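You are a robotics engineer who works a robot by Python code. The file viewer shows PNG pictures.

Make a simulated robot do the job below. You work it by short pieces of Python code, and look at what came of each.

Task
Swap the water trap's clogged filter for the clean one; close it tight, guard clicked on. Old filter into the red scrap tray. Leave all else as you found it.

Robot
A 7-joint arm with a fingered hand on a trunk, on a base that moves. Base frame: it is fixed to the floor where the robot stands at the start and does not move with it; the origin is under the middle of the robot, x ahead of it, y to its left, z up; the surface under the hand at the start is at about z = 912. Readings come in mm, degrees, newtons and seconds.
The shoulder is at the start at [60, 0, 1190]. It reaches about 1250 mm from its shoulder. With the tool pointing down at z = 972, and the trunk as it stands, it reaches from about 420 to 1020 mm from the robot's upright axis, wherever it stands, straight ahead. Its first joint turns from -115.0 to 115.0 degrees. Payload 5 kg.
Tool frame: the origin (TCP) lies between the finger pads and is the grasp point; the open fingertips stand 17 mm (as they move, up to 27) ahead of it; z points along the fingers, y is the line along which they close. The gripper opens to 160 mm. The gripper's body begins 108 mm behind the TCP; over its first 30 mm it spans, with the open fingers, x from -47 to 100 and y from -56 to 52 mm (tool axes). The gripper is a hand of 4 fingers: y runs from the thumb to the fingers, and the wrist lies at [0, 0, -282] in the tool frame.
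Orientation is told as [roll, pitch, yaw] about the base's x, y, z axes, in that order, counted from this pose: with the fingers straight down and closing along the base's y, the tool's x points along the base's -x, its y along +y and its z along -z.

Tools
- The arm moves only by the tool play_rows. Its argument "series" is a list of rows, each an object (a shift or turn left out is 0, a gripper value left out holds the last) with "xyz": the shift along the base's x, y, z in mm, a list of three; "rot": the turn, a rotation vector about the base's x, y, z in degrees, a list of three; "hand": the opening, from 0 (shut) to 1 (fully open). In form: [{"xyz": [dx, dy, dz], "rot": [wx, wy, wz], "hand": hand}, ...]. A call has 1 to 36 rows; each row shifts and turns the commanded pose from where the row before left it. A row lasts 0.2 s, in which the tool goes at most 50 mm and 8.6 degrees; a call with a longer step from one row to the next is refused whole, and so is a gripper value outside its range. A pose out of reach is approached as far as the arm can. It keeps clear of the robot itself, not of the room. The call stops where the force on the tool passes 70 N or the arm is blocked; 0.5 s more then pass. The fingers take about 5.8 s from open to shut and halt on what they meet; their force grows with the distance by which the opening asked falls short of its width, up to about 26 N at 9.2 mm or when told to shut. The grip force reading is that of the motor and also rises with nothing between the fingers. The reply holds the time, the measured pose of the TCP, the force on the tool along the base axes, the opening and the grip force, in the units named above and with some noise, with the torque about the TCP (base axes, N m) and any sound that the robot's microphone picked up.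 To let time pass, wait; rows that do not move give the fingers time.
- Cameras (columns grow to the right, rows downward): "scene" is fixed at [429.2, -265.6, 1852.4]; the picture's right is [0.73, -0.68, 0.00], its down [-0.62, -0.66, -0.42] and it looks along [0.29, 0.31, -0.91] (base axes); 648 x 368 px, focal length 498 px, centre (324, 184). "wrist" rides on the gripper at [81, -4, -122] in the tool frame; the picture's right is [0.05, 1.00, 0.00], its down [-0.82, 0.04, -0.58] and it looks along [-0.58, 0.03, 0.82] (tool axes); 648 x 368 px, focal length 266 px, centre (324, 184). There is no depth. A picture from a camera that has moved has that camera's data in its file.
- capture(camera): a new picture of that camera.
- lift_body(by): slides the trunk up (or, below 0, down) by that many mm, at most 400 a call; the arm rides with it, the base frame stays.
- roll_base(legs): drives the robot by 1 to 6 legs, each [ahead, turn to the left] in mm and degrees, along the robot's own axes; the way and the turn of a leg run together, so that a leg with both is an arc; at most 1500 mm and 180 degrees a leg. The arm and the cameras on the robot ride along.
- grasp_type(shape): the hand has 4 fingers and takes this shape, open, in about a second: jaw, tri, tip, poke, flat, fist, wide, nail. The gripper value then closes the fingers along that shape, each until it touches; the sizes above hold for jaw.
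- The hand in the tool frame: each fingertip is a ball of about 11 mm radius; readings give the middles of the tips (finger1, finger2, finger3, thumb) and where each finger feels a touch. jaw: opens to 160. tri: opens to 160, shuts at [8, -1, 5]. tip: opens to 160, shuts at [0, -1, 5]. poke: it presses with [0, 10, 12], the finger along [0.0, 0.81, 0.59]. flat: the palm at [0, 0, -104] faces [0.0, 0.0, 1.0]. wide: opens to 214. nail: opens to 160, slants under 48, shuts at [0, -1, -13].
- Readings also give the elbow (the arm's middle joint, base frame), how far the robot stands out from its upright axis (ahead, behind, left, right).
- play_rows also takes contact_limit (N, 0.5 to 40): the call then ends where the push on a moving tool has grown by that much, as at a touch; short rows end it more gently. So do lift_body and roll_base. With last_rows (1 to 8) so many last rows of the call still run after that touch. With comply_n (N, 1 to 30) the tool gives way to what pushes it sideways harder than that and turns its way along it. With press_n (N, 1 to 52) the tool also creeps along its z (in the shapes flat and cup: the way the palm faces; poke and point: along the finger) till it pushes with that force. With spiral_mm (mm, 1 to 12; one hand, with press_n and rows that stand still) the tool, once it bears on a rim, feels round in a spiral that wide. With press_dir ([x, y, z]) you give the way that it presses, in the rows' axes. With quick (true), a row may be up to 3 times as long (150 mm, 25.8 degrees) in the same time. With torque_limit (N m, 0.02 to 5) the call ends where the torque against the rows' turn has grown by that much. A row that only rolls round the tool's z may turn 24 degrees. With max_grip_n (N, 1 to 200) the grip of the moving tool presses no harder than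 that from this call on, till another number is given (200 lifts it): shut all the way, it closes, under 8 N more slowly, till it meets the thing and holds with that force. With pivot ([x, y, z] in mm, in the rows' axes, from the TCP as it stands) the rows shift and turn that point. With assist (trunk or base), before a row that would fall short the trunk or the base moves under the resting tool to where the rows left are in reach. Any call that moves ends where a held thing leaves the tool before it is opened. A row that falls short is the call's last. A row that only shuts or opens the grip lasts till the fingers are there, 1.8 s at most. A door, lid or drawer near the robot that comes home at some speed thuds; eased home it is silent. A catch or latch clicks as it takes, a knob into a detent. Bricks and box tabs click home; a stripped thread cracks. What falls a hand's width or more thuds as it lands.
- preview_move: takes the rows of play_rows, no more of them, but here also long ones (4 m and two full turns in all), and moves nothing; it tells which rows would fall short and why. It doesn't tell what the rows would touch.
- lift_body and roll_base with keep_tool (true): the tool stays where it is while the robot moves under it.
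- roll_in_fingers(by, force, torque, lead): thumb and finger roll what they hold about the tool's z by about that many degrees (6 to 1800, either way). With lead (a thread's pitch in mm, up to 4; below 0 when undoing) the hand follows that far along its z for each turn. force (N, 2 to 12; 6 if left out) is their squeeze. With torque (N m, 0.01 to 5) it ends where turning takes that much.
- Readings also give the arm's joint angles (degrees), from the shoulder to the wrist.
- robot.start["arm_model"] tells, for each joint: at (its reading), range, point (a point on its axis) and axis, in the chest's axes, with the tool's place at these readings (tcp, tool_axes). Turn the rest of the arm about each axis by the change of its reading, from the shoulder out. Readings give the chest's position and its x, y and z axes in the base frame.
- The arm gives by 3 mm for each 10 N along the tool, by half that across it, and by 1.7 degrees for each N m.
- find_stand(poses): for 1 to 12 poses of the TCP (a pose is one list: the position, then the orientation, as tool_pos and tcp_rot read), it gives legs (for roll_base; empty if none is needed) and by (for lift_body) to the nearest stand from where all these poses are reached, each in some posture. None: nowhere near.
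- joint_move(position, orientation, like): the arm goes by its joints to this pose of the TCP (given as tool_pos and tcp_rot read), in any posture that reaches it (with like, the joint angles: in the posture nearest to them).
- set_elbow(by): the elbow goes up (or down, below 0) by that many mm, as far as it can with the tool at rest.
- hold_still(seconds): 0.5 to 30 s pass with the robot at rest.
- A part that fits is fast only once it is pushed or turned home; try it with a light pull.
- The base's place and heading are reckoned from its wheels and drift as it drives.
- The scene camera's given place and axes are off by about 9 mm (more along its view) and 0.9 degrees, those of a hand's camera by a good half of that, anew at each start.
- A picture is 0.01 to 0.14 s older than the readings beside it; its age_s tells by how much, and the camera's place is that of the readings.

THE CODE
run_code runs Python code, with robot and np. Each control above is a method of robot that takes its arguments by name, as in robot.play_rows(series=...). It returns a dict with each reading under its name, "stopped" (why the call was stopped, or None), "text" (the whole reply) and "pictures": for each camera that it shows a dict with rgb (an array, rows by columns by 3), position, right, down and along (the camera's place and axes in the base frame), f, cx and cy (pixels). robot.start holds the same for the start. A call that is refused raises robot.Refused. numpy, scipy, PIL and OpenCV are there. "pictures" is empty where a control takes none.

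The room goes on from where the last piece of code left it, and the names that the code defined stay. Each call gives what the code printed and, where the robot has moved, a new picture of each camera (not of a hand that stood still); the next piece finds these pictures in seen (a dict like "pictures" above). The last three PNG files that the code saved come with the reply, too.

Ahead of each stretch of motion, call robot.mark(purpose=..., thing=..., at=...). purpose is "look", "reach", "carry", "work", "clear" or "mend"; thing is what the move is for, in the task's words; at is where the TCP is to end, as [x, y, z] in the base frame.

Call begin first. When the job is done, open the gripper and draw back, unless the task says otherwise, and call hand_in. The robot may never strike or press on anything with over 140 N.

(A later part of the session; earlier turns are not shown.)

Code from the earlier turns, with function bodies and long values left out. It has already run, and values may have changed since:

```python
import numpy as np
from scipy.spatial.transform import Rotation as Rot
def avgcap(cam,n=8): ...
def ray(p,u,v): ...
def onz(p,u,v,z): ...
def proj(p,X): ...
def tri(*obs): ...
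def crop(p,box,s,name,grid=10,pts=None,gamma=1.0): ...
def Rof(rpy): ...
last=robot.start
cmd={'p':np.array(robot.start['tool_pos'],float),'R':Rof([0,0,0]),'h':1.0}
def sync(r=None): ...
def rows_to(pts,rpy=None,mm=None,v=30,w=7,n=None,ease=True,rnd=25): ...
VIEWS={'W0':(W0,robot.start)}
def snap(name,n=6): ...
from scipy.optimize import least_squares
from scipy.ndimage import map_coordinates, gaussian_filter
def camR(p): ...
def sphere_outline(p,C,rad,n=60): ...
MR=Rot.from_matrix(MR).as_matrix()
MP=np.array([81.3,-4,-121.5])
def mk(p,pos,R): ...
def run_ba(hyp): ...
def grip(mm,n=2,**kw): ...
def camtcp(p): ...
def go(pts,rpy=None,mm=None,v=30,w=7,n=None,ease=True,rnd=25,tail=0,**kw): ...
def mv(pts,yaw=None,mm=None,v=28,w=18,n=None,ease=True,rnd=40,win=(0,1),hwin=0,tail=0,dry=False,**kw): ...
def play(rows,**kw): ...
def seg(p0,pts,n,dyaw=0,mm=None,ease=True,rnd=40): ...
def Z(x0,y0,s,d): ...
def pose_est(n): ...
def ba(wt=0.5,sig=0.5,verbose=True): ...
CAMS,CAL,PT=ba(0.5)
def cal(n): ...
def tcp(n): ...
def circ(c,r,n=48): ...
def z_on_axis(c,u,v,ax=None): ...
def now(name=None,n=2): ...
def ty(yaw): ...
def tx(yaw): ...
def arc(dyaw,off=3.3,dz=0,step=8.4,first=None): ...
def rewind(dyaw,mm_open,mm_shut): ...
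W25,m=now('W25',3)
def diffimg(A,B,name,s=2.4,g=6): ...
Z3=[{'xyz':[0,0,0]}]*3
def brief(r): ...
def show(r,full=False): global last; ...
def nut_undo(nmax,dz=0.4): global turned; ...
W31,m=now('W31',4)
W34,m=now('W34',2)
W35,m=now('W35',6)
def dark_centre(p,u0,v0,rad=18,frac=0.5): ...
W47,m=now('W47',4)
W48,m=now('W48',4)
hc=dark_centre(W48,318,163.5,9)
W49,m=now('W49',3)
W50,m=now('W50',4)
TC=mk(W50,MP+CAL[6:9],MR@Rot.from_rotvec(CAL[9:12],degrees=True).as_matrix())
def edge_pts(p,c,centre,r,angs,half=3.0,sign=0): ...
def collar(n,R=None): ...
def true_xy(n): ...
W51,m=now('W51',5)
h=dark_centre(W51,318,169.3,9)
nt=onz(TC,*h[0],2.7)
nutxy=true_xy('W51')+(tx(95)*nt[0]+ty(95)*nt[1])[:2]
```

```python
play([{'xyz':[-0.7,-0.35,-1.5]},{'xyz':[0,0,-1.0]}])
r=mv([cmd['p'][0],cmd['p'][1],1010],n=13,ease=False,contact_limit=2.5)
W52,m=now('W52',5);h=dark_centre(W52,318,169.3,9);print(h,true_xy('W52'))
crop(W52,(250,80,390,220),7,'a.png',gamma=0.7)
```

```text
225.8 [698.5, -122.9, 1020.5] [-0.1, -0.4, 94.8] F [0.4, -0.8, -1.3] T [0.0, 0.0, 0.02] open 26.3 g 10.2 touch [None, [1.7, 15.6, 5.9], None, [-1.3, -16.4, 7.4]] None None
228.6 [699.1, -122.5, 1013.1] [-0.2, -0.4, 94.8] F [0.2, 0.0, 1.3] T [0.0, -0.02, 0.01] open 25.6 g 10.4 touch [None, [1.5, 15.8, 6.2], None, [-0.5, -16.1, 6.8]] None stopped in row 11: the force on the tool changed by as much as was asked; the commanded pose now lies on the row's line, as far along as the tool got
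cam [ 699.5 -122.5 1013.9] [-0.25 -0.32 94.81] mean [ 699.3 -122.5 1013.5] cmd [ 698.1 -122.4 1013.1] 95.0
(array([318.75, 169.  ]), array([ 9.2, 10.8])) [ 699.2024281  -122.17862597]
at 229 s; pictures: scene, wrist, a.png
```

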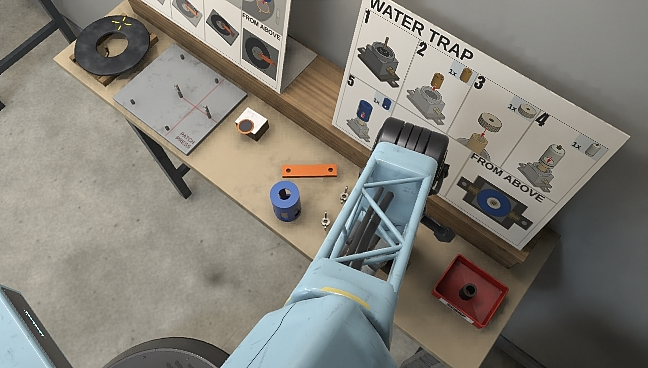

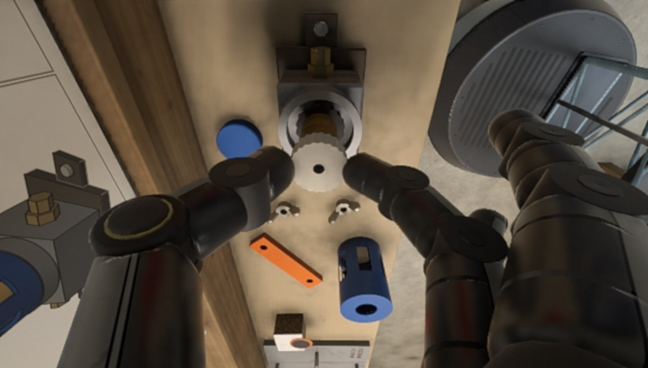

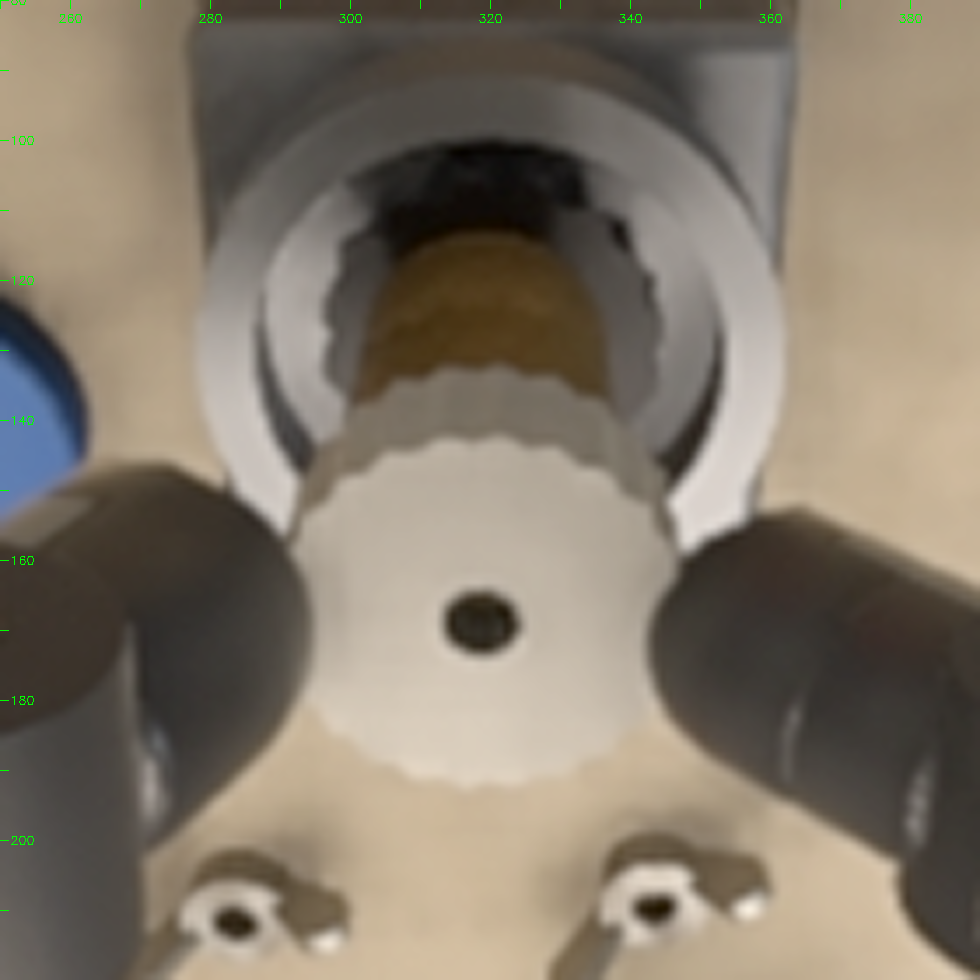

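```python
robot.mark(purpose='work',thing='filter nut',at=[698.6,-122.3,1008])
r=play([{'xyz':[0.3,0,-1.2]}]+[{'rot':[0,0,-15]}]*7+Z3,torque_limit=0.15)
on=105
W53,m=now('W53',3)
assert not r['stopped']
r=play([{'xyz':[0,0,1.3]}]*2+Z3)
W54,m=now('W54',3)
crop(W53,(250,80,390,220),6,'a.png',gamma=0.7);crop(W54,(250,80,390,220),6,'b.png',gamma=0.7)
```

```text
230.8 [699.4, -122.5, 1012.9] [-0.1, -0.3, -10.3] F [2.45, -1.26, 1.35] T [-0.03, -0.01, 0.03] open 25.1 g 10.0 touch [None, [1.1, 15.3, 7.0], None, [-0.9, -15.9, 6.7]] None None
cam [ 698.1 -123.3 1013.6] [ -0.2   -0.3  -10.21] mean [ 698.8 -122.9 1013.2] cmd [ 698.4 -122.4 1011.9] -10.0
231.9 [699.4, -122.4, 1013.4] [-0.1, -0.2, -10.3] F [2.45, -2.31, -1.09] T [-0.05, -0.03, -0.02] open 25.0 g 9.9 touch [None, [1.2, 14.7, 7.8], None, [-1.2, -16.3, 7.2]] None None
cam [ 699.9 -121.5 1014.2] [ -0.18  -0.16 -10.19] mean [ 699.6 -122.  1013.8] cmd [ 698.4 -122.4 1014.5] -10.0
at 232 s; pictures: scene, wrist, a.png, b.png
```

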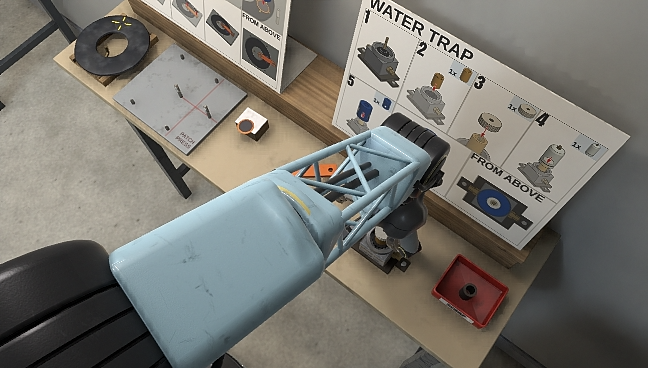

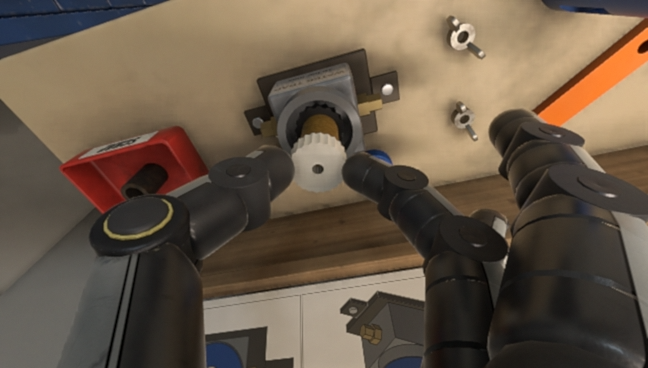

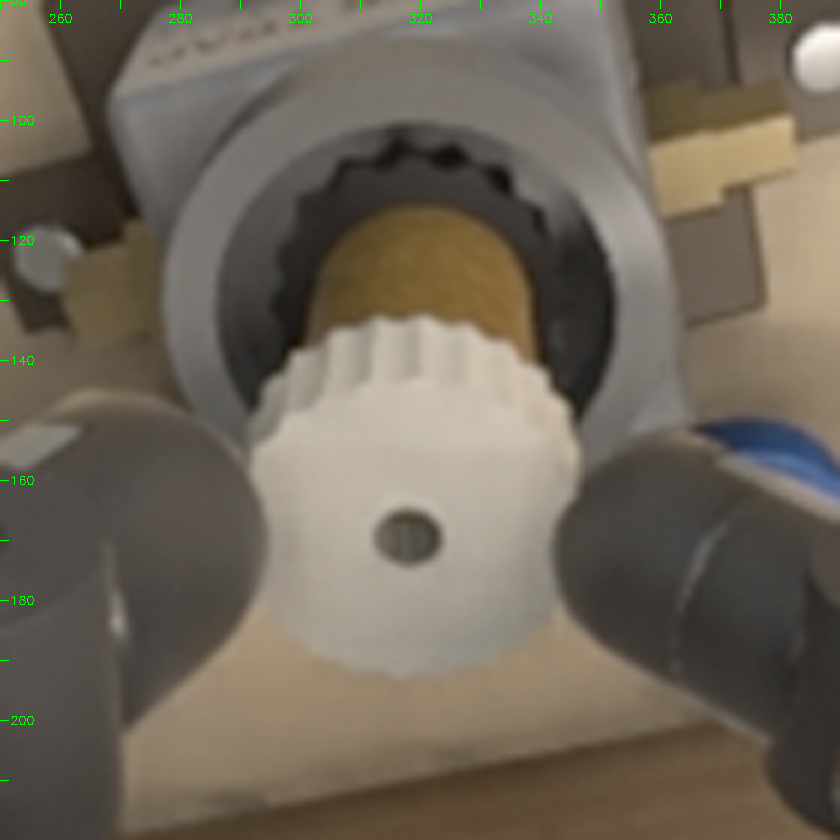

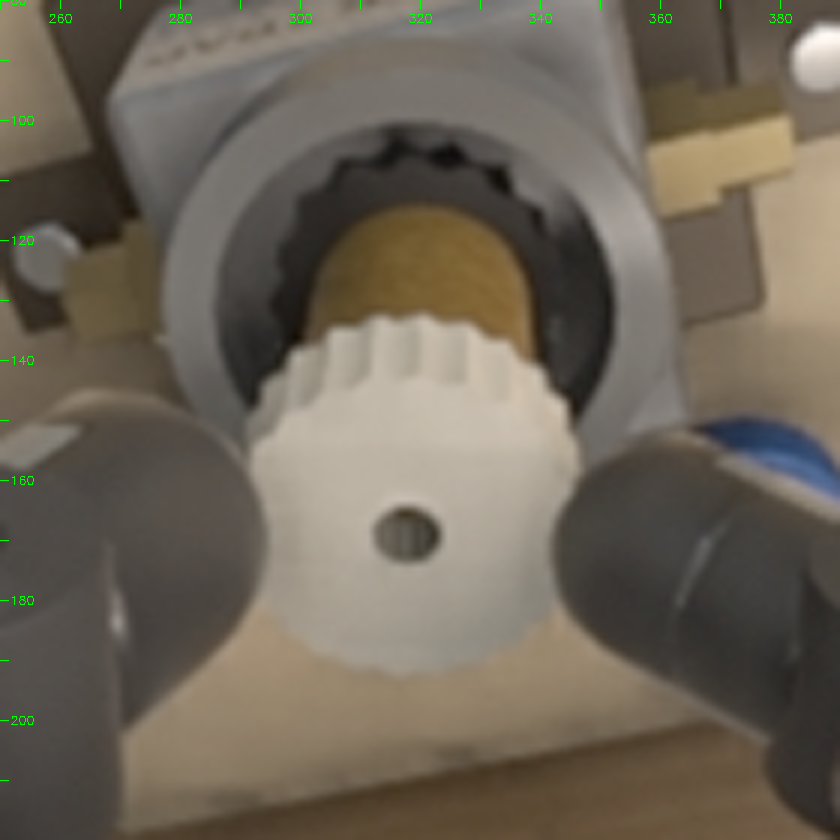

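```python
play([{'hand':42/160}])
r=robot.grasp_type(shape='jaw');show(r)
play([{'hand':44/160}]+seg(cmd['p'],[698.9,-122.7,1009.5],13,dyaw=107,ease=False))
r=play([{'hand':24/160}]+Z3,max_grip_n=200)
W55,m=now('W55',3);print(last['fingertips'])
r=play([{'rot':[0,0,-20]}]*9+Z3,torque_limit=0.12);on+=180
W56,m=now('W56',3)
crop(W55,(250,80,390,220),6,'a.png',gamma=0.7);crop(W56,(0,0,648,368),2.4,'b.png',gamma=0.7,grid=20)
```

```text
233.6 [697.7, -121.8, 1013.9] [0.0, -0.2, -9.8] F [0.48, -0.73, -0.06] T [-0.03, 0.04, -0.01] open 43.2 g 0.1 touch None None None
234.5 [697.7, -121.8, 1013.9] [0.0, -0.2, -9.8] F [0.2, 0.1, 0.5] T [0.02, 0.0, 0.01] open 159.7 g 0.1 touch None None None
240.2 [698.1, -121.8, 1008.1] [0.0, 0.1, 97.0] F [0.3, 0.4, -0.2] T [0.0, 0.01, 0.0] open 44.5 g 0.1 touch None None None
242.1 [699.7, -121.1, 1008.7] [0.1, 0.1, 96.9] F [2.11, -0.12, 0.14] T [0.0, 0.0, -0.03] open 24.8 g 4.3 touch [None, [0.8, 14.9, 7.4], None, [-1.6, -14.9, 3.5]] None None
cam [ 699.3 -120.8 1009.5] [-0.01  0.11 96.83] mean [ 699.5 -121.  1009.1] cmd [ 698.9 -122.7 1009.5] 97.0
[[30.8, 20.1, 5.0], [-0.1, 24.0, 7.2], [-29.6, 18.4, 5.6], [0.4, -24.3, 4.3]]
244.7 [697.5, -122.0, 1008.9] [0.2, -0.1, -83.1] F [-0.67, -2.67, 0.15] T [-0.01, -0.04, 0.0] open 25.4 g 5.1 touch [None, [0.0, 16.3, 5.9], None, [1.2, -15.6, 4.4]] None None
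cam [ 698.3 -121.9 1010.1] [  0.22  -0.18 -83.16] mean [ 697.9 -122.  1009.5] cmd [ 698.9 -122.7 1009.5] -83.0
at 245 s; pictures: scene, wrist, a.png, b.png
```

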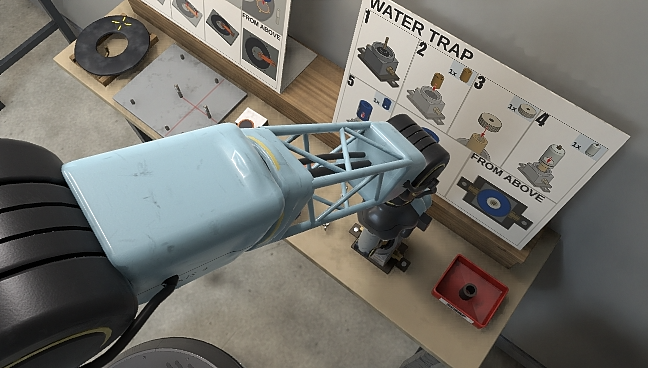

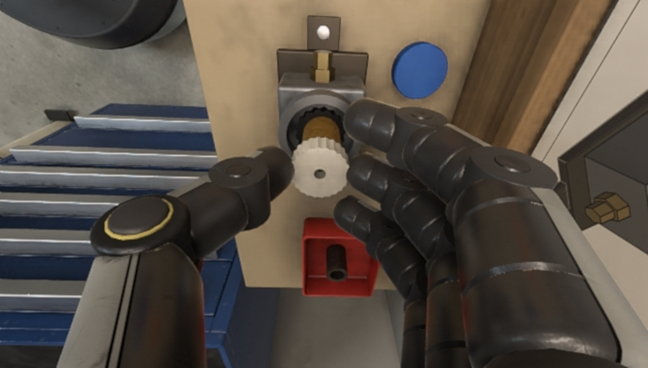

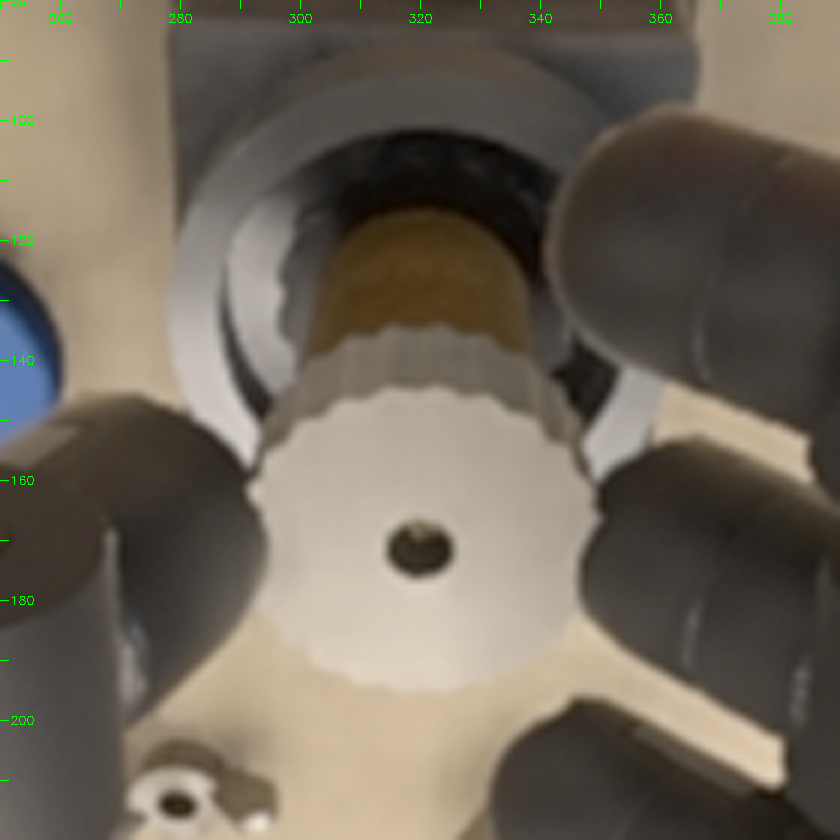

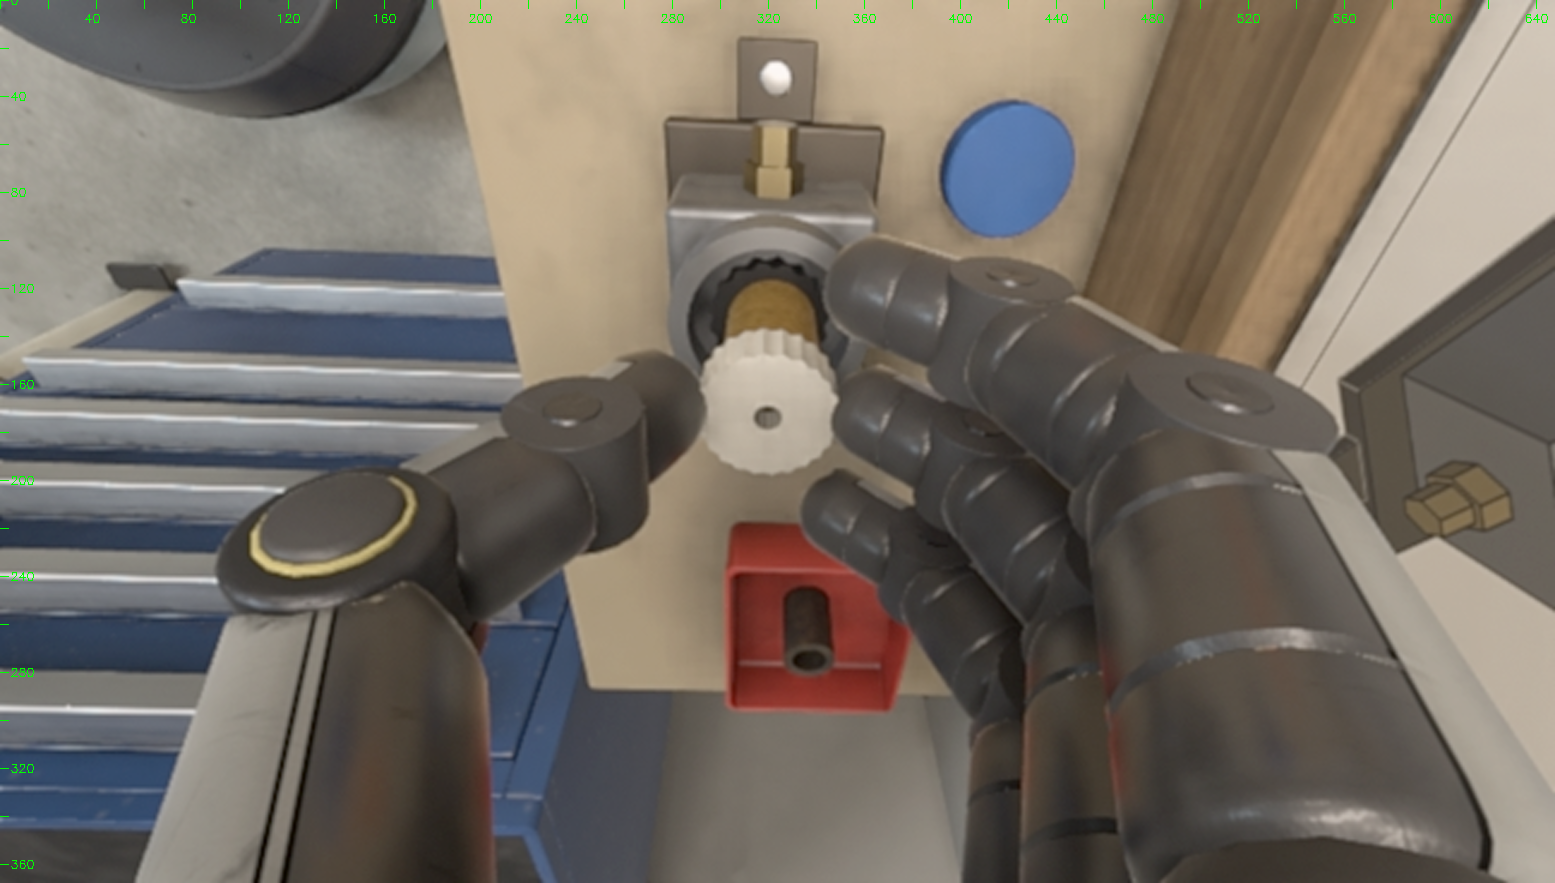

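```python
def cw(n,dz,lim,step=20):
    global on
    y0=cmd['yaw']
    r=play([{'xyz':[0,0,dz]}]+[{'rot':[0,0,-step]}]*n,torque_limit=lim)
    if r['stopped']:
        y=r['tcp_rot'][2]
        while y>y0+2: y-=360
        cmd['yaw']=y
    on+=y0-cmd['yaw'];print('on',on);return r
r=cw(9,-1.4,0.12)
W57,m=now('W57',3)
if not r['stopped']:
    rewind(360,44,23)
    r=cw(18,-1.2,0.12)
W58,m=now('W58',3)
crop(W57,(250,80,390,220),6,'a.png',gamma=0.7);crop(W58,(250,80,390,220),6,'b.png',gamma=0.7)
```

```text
247.2 [698.4, -123.0, 1007.4] [-0.3, -0.2, 96.7] F [2.2, -0.2, 0.8] T [0.01, 0.0, -0.01] open 25.3 g 3.1 touch [None, [-0.9, 15.8, 7.1], None, [0.2, -15.3, 3.7]] None None
on 465.0
cam [ 699.1 -121.7 1008.7] [-0.24 -0.17 96.68] mean [ 698.8 -122.4 1008. ] cmd [ 698.9 -122.7 1008.1] -263.0
254.2 [698.8, -120.8, 1008.2] [0.0, 0.2, 97.0] F [1.82, 0.15, 0.01] T [0.01, 0.0, -0.01] open 24.5 g 5.8 touch [None, [-1.1, 16.4, 7.7], None, [1.6, -15.0, 3.7]] None None
258.5 [698.4, -121.4, 1006.4] [0.0, -0.1, 96.3] F [3.6, -0.4, 0.6] T [0.0, -0.07, 0.04] open 25.2 g 6.8 touch [None, [-2.1, 16.7, 5.0], None, [1.0, -15.1, 3.7]] None None
on 825.0
cam [ 698.1 -122.2 1007.7] [-0.08 -0.21 96.31] mean [ 698.2 -121.8 1007. ] cmd [ 698.9 -122.7 1006.9] -263.0
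at 258 s; pictures: scene, wrist, a.png, b.png
```

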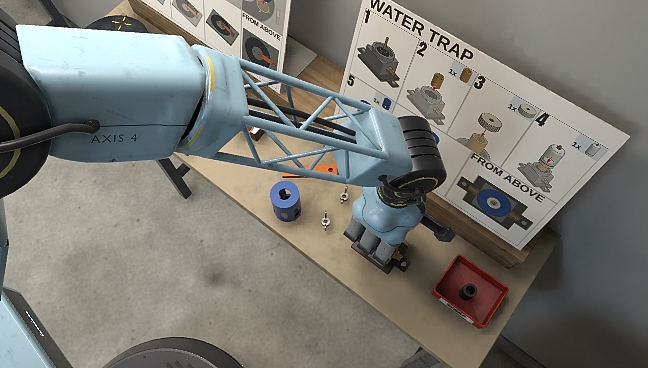

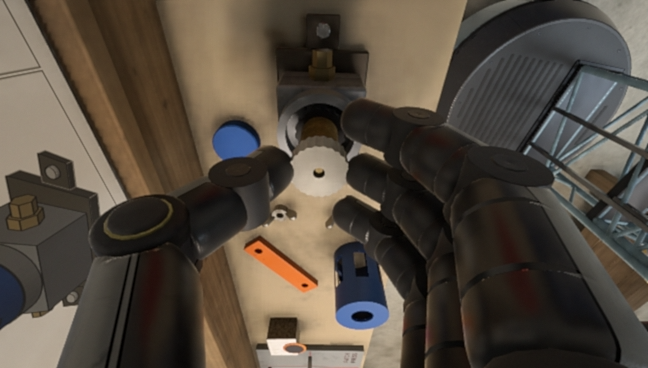

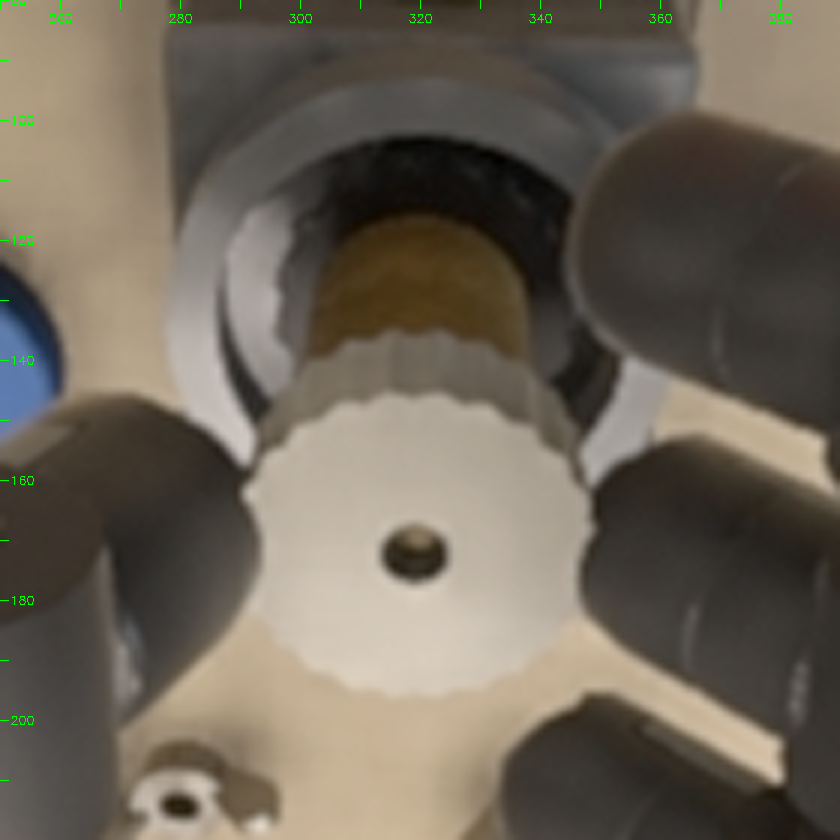

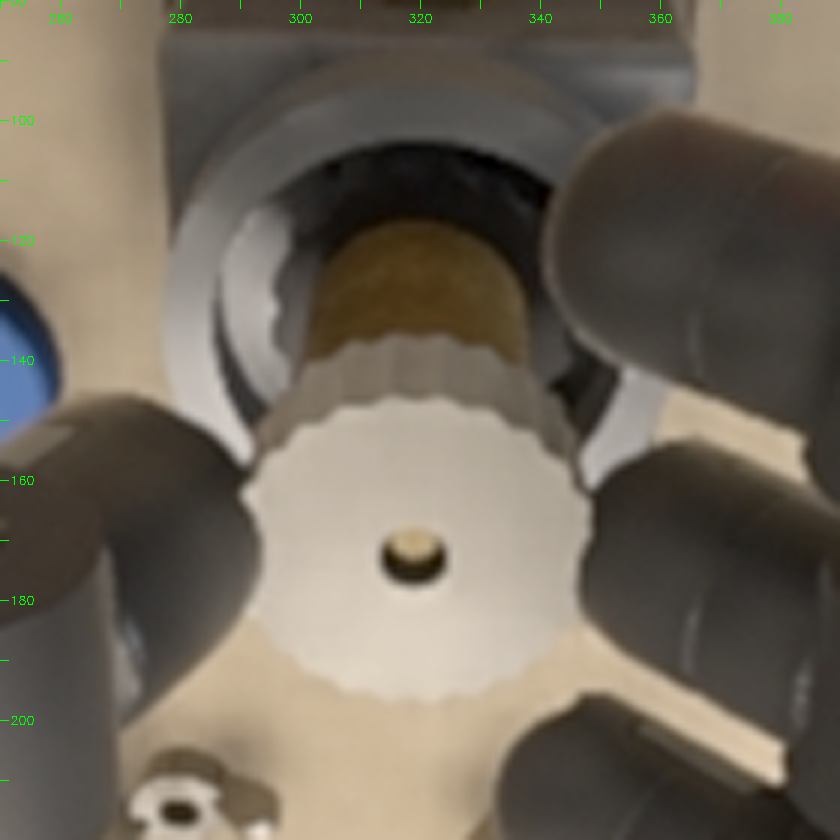

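```python
rewind(360,44,21)
r=cw(9,-0.8,0.10)
W59,m=now('W59',3)
if not r['stopped']:
    r=cw(28,-0.2,0.09,step=6)
W60,m=now('W60',3)
crop(W59,(250,80,390,220),6,'a.png',gamma=0.7);crop(W60,(250,80,390,220),6,'b.png',gamma=0.7)
print(r['text'])
```

```text
265.3 [699.0, -121.8, 1005.7] [0.2, 0.0, 97.1] F [2.34, 0.03, -0.07] T [-0.01, 0.02, 0.04] open 24.3 g 12.1 touch [None, [-1.1, 17.2, 6.4], None, [0.9, -14.1, 4.0]] None None
267.8 [696.6, -124.3, 1004.8] [-0.2, 0.0, -83.0] F [-1.4, -3.2, 1.0] T [-0.02, 0.01, -0.03] open 24.6 g 9.6 touch [None, [-1.2, 16.6, 5.7], None, [0.4, -12.8, 4.2]] None None
on 1005.0
cam [ 696.5 -122.9 1006. ] [ -0.24  -0.04 -83.08] mean [ 696.6 -123.6 1005.4] cmd [ 698.9 -122.7 1006.1] -83.0
274.7 [698.6, -120.6, 1005.4] [-0.3, -0.1, 109.2] F [1.6, -0.1, -0.7] T [-0.05, -0.03, 0.11] open 22.6 g 4.4 touch [None, [-1.0, 15.7, 6.3], None, [0.6, -14.8, 5.5]] None None
on 1173.0
cam [ 698.5 -121.4 1005.6] [ -0.25  -0.01 109.15] mean [ 698.6 -121.  1005.5] cmd [ 698.9 -122.7 1005.9] -251.0
clock: 274.7
tool_pos: [698.6, -120.6, 1005.4]
tcp_rot: [-0.3, -0.1, 109.2]
contact_force: [1.6, -0.1, -0.7]
torque: [-0.05, -0.03, 0.11]
opening: 22.6
gripper_force: 4.4
shape: jaw
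fingertips: [[29.8, 20.5, 4.8], [0.1, 23.5, 5.6], [-29.9, 19.9, 6.1], [0.0, -24.6, 5.1]]
touch: [-, [-1.0, 15.7, 6.3], -, [0.6, -14.8, 5.5]]
joint angles: [-10.2, 34.9, -27.9, 104.6, 22.2, 45.9, 131.7]
elbow: [376.9, 37.9, 1576.7]
joints allow a turn about the tool's z of: [70.0, -360.0]
trunk travel left (down, up): [-545.0, 445.0]
robot x, y, heading: [-0.8, -1.9, 0.2]
stands out: [778.0, 310.0, 350.0, 350.0]
chest position: [1.1, 0.4, 1190.5]
chest axes: [[1.0, -0.0002, -0.0001], [0.0002, 1.0, -0.0002], [0.0001, 0.0002, 1.0]]
at 275 s; pictures: scene, wrist, a.png, b.png
```

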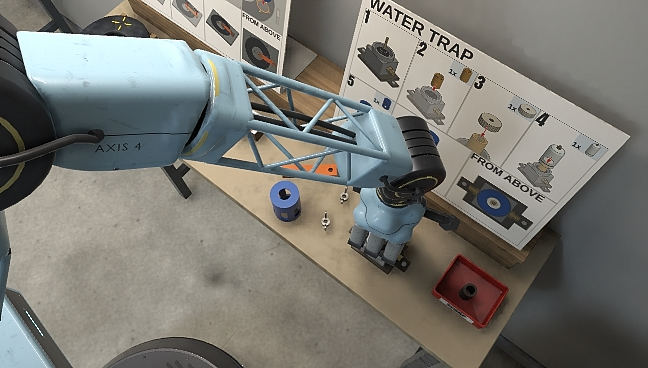

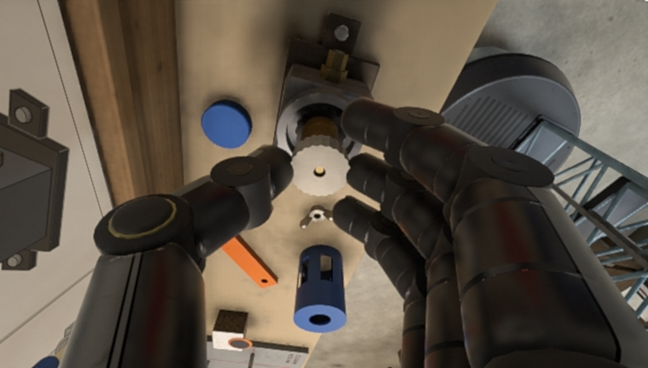

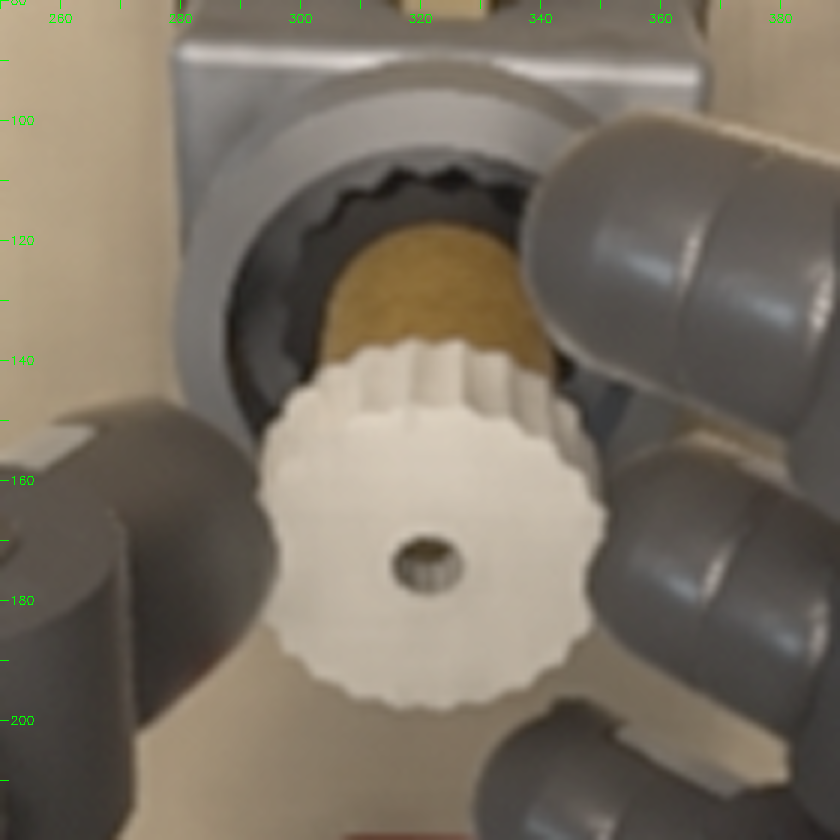

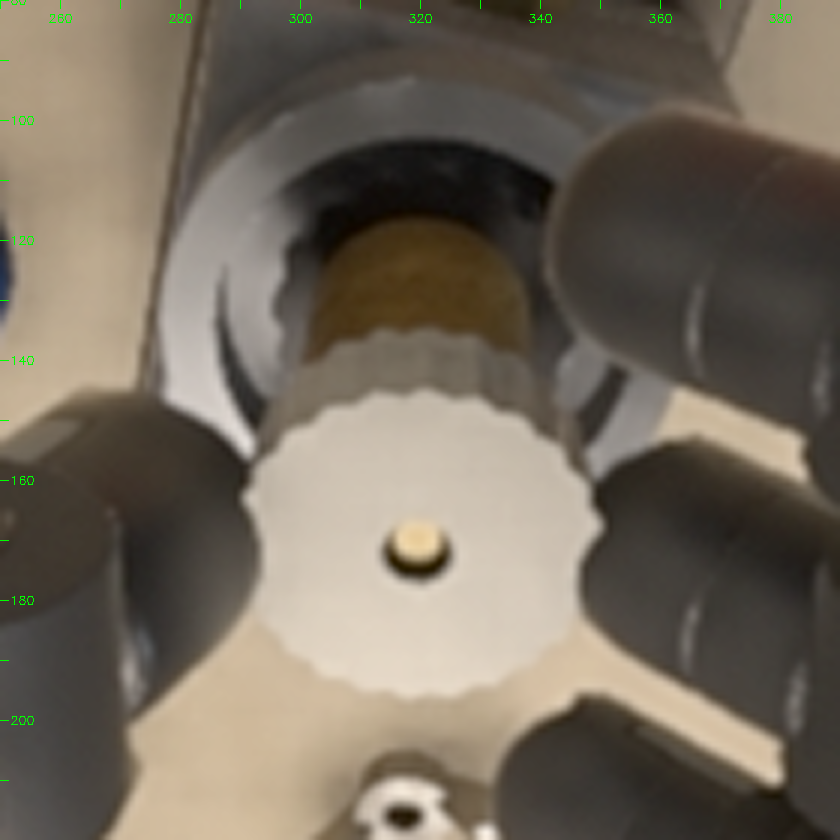

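```python
r=play([{'hand':18/160}])
W61,m=now('W61',4)
for i in range(3):
    r=play([{'rot':[0,0,-2.5]}])
    if r['torque'][2]>0.17: break
W62,m=now('W62',4)
print(r['text'])
crop(W61,(270,120,370,210),9,'a.png');crop(W62,(270,120,370,210),9,'b.png')
```

```text
275.4 [698.7, -122.2, 1004.9] [-0.2, -0.1, 109.3] F [1.68, -0.01, 0.2] T [0.01, 0.06, 0.07] open 22.6 g 12.7 touch [None, [-1.2, 17.2, 7.0], None, [0.6, -13.7, 3.8]] None None
cam [ 699.5 -120.3 1005. ] [ -0.09   0.08 109.33] mean [ 699.1 -121.2 1005. ] cmd [ 698.9 -122.7 1005.9] -251.0
275.9 [698.7, -122.1, 1004.8] [0.0, -0.1, 106.9] F [4.2, 0.5, 0.0] T [-0.03, 0.06, 0.16] open 21.9 g 11.6 touch [None, [-0.9, 16.6, 6.6], None, [1.1, -14.5, 3.7]] None None
276.3 [698.7, -122.1, 1004.8] [0.2, 0.1, 104.4] F [3.9, -0.9, -0.6] T [-0.02, 0.01, 0.16] open 22.4 g 12.0 touch [None, [-0.6, 16.4, 5.7], None, [1.5, -14.5, 4.3]] None None
276.8 [698.6, -122.3, 1005.1] [0.2, 0.1, 102.0] F [5.2, 0.8, -0.1] T [-0.03, 0.05, 0.15] open 22.5 g 11.5 touch [None, [-0.6, 16.6, 6.7], None, [0.8, -13.5, 4.3]] None None
cam [ 699.1 -119.8 1005.9] [  0.15   0.07 102.05] mean [ 698.8 -121.  1005.5] cmd [ 698.9 -122.7 1005.9] -258.5
clock: 276.8
tool_pos: [698.6, -122.3, 1005.1]
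tcp_rot: [0.2, 0.1, 102.0]
contact_force: [5.2, 0.8, -0.1]
torque: [-0.03, 0.05, 0.15]
opening: 22.5
gripper_force: 11.5
shape: jaw
fingertips: [[30.4, 16.2, 5.0], [0.5, 25.0, 5.5], [-30.0, 15.7, 3.6], [1.1, -23.7, 3.8]]
touch: [-, [-0.6, 16.6, 6.7], -, [0.8, -13.5, 4.3]]
joint angles: [-11.8, 35.4, -29.9, 104.4, 23.3, 46.5, 138.1]
elbow: [378.9, 44.0, 1575.6]
joints allow a turn about the tool's z of: [60.0, -360.0]
trunk travel left (down, up): [-545.0, 445.0]
robot x, y, heading: [-0.8, -1.9, 0.2]
stands out: [779.0, 310.0, 350.0, 350.0]
chest position: [0.4, -0.4, 1189.6]
chest axes: [[1.0, 0.0002, -0.0005], [-0.0002, 1.0, -0.0002], [0.0005, 0.0002, 1.0]]
at 277 s; pictures: scene, wrist, a.png, b.png
```

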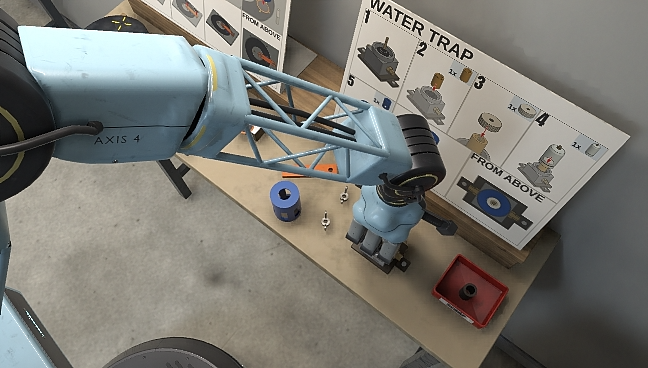

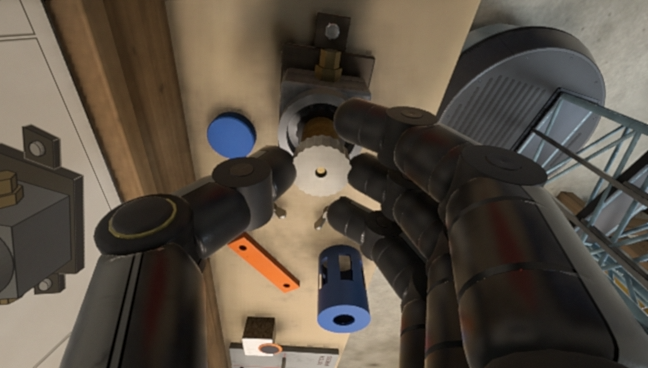

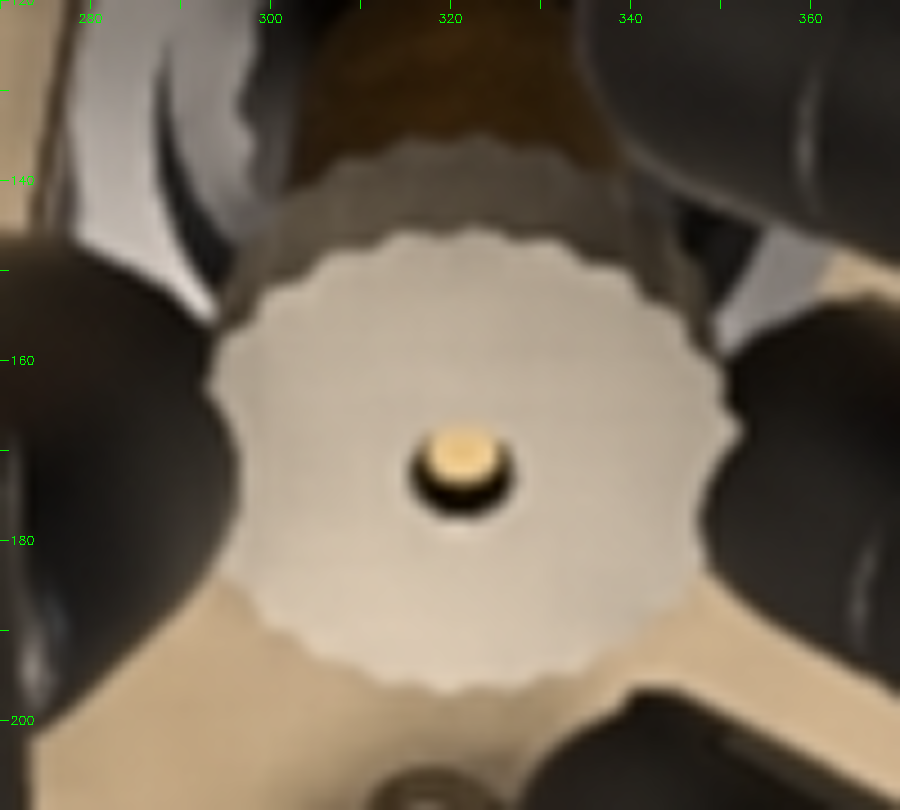

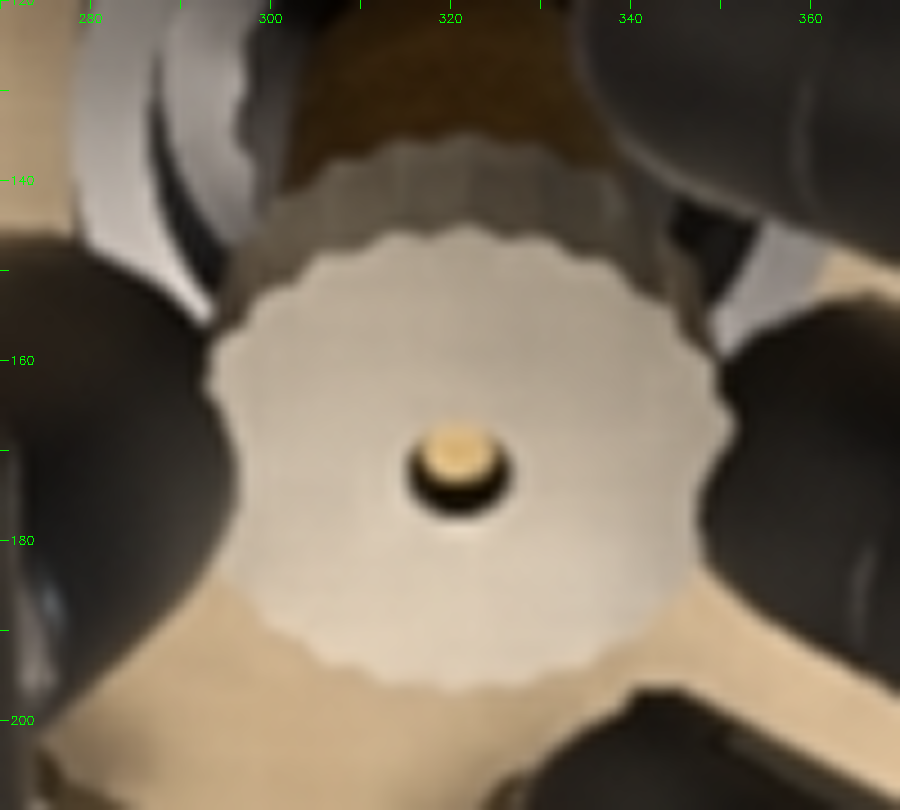

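```python
robot.mark(purpose='clear',thing='filter nut',at=[699,-122,1060])
play([{'hand':50/160}])
robot.mark(purpose='mend',thing='fallen bowl',at=[490,-210,1070])
mv([[698.9,-122.7,1068],[490,-210,1070]],yaw=-85,mm=70,hwin=0.4,n=30,rnd=35,win=(0.12,1),ease=False)
W63,m=now('W63',8)
crop(W63,(0,0,648,368),2.4,'a.png',grid=20,gamma=0.7)
```

```text
278.7 [698.6, -122.5, 1004.9] [0.3, 0.1, 101.9] F [0.53, 0.37, 0.18] T [0.02, -0.03, -0.02] open 49.8 g 0.2 touch None None None
285.2 [489.0, -209.3, 1070.7] [0.2, -0.1, -84.9] F [-0.3, -0.4, -0.3] T [0.02, 0.04, -0.02] open 69.7 g 0.1 touch None None None
cam [ 488.2 -209.8 1071. ] [  0.26  -0.07 -84.87] mean [ 488.6 -209.6 1070.8] cmd [ 490. -210. 1070.] -85.0
at 285 s; pictures: scene, wrist, a.png
```

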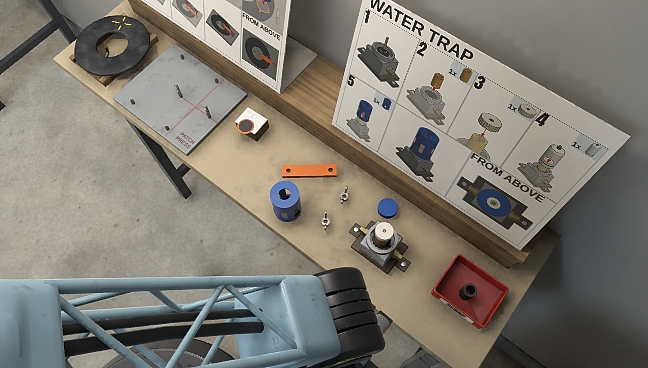

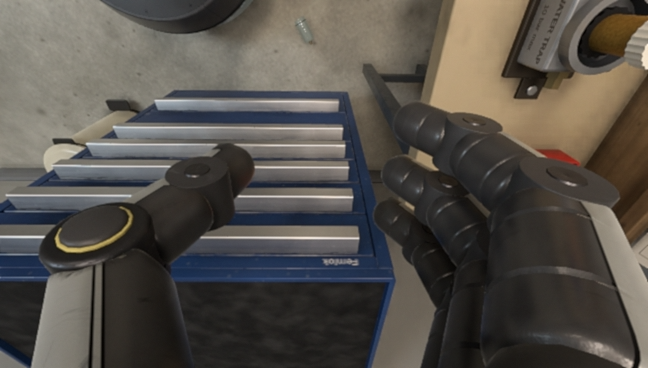

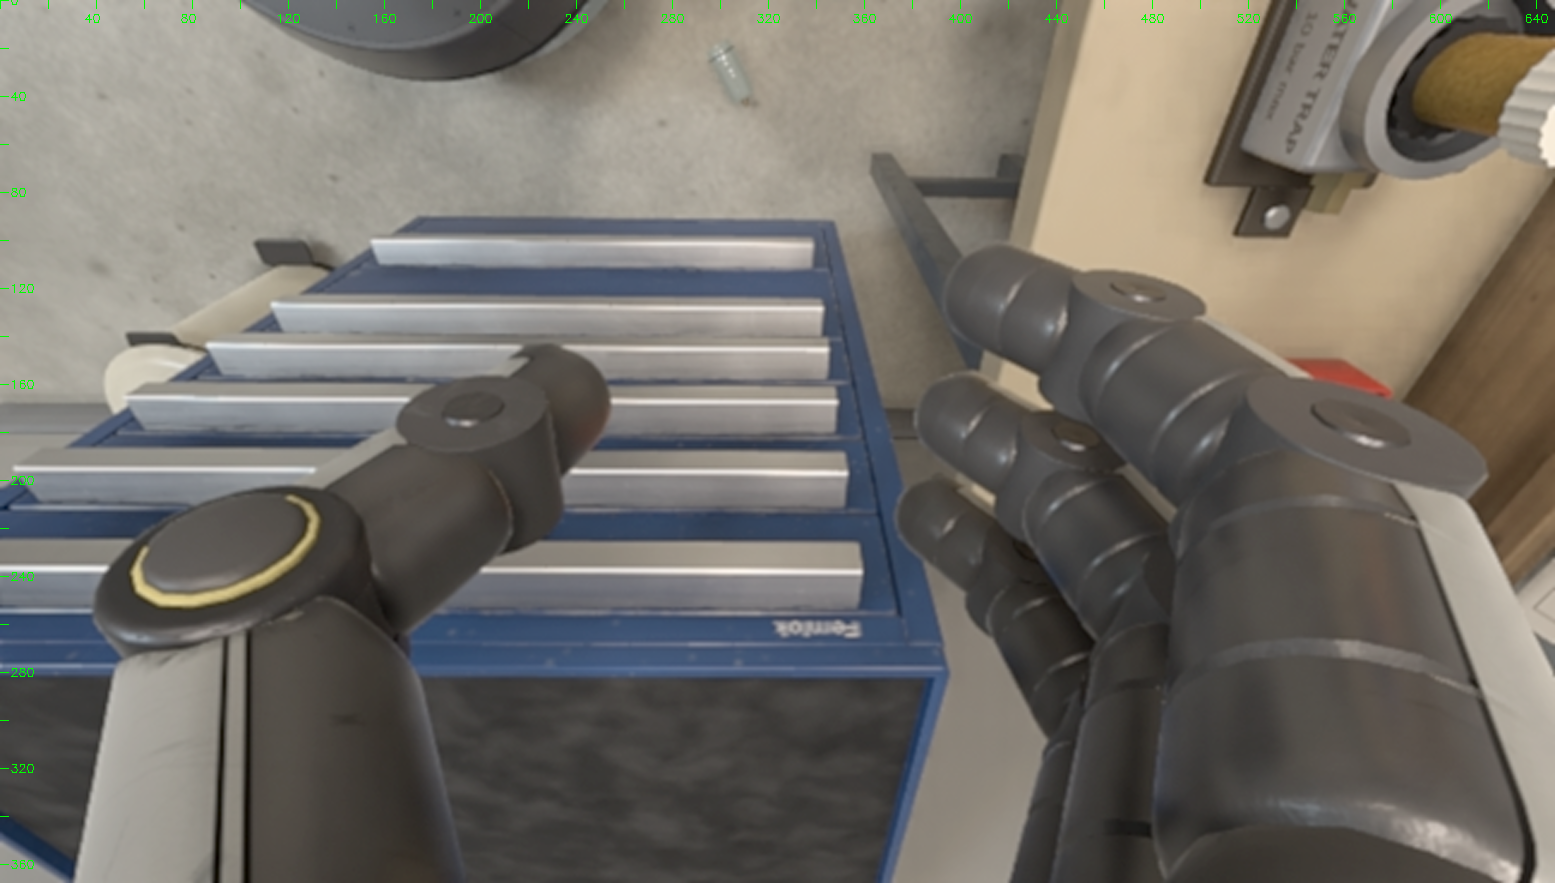

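```python
c=cal('W63')
crop(W63,(280,5,330,55),18,'a.png')
print('mouth',onz(c,720/2.4,47/2.4,22),'nip',onz(c,746/2.4,102/2.4,22))
print('leg foot',onz(c,881/2.4,156/2.4,0), onz(c,1010/2.4,157/2.4,0))
c56=cal('W56')
print('cab low left',tri((c,415/2.4,217/2.4),(c56,262/2.4,249/2.4)))
print('cab top right',tri((c,945/2.4,671/2.4),(c56,535/2.4,832/2.4)))
print('handle left',tri((c,372/2.4,240/2.4),(c56,180/2.4,281/2.4)))
print('cab low right',onz(c,834/2.4,222/2.4,120))
print(last['text'])
print(robot.start['arm_model'])
```

```text
mouth [ 407.78820477 -223.22230905   22.        ] nip [ 457.37452097 -293.08904265   22.        ]
leg foot [ 699.62054994 -343.78211225    0.        ] [ 922.63150084 -311.41377156    0.        ]
cab low left (array([ -57.62688182, -530.6794014 ,  120.5447664 ]), [1.7, 1.7])
cab top right (array([ 624.59856613, -434.46737075,  972.3030205 ]), [1.2, 1.2])
handle left (array([  -7.54476406, -486.55738119,  344.11452811]), [0.8, 0.8])
cab low right [ 625.29700023 -433.4984579   120.        ]
clock: 285.2
tool_pos: [489.0, -209.3, 1070.7]
tcp_rot: [0.2, -0.1, -84.9]
contact_force: [-0.3, -0.4, -0.3]
torque: [0.02, 0.04, -0.02]
opening: 69.7
gripper_force: 0.1
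shape: jaw
fingertips: [[29.5, 44.1, 5.6], [0.0, 44.6, 6.8], [-30.8, 45.8, 5.9], [-0.5, -46.7, 4.2]]
joint angles: [23.8, 11.4, -2.4, 127.7, 0.8, 40.6, -31.9]
elbow: [189.9, -57.9, 1674.5]
joints allow a turn about the tool's z of: [270.0, -150.0]
trunk travel left (down, up): [-546.0, 444.0]
robot x, y, heading: [-0.8, -1.9, 0.2]
stands out: [578.0, 310.0, 350.0, 350.0]
chest position: [-0.0, -0.7, 1189.6]
chest axes: [[1.0, 0.0, -0.0002], [0.0, 1.0, 0.0001], [0.0002, -0.0001, 1.0]]
{'at': [-7.34, 24.22, 18.43, 88.93, -8.09, 68.14, -62.72], 'range': [[-112.0, 112.0], [-18.0, 155.0], [-147.0, 147.0], [2.0, 147.0], [-164.0, 164.0], [-115.0, 115.0], [-172.0, 172.0]], 'point': [[59.9, -0.2, -99.9], [59.9, -0.2, 0.1], [120.8, 7.7, 136.7], [298.3, 44.2, 438.5], [436.9, 108.8, 423.4], [695.5, 242.0, 306.8], [695.5, 242.0, 236.8]], 'axis': [[0.0001, 0.0001, -1.0], [-0.1277, 0.9918, 0.0001], [0.4068, 0.0523, 0.912], [-0.4072, 0.9041, 0.1298], [0.8252, 0.425, -0.372], [-0.4582, 0.8889, -0.0008], [0.0008, -0.0005, -1.0]], 'slides': [False, False, False, False, False, False, False], 'tcp': [695.7, 241.9, 25.1], 'tool_axes': [[-1.0, 0.0001, -0.0008], [0.0001, 1.0, -0.0005], [0.0008, -0.0005, -1.0]]}
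at 285 s; pictures: a.png
```

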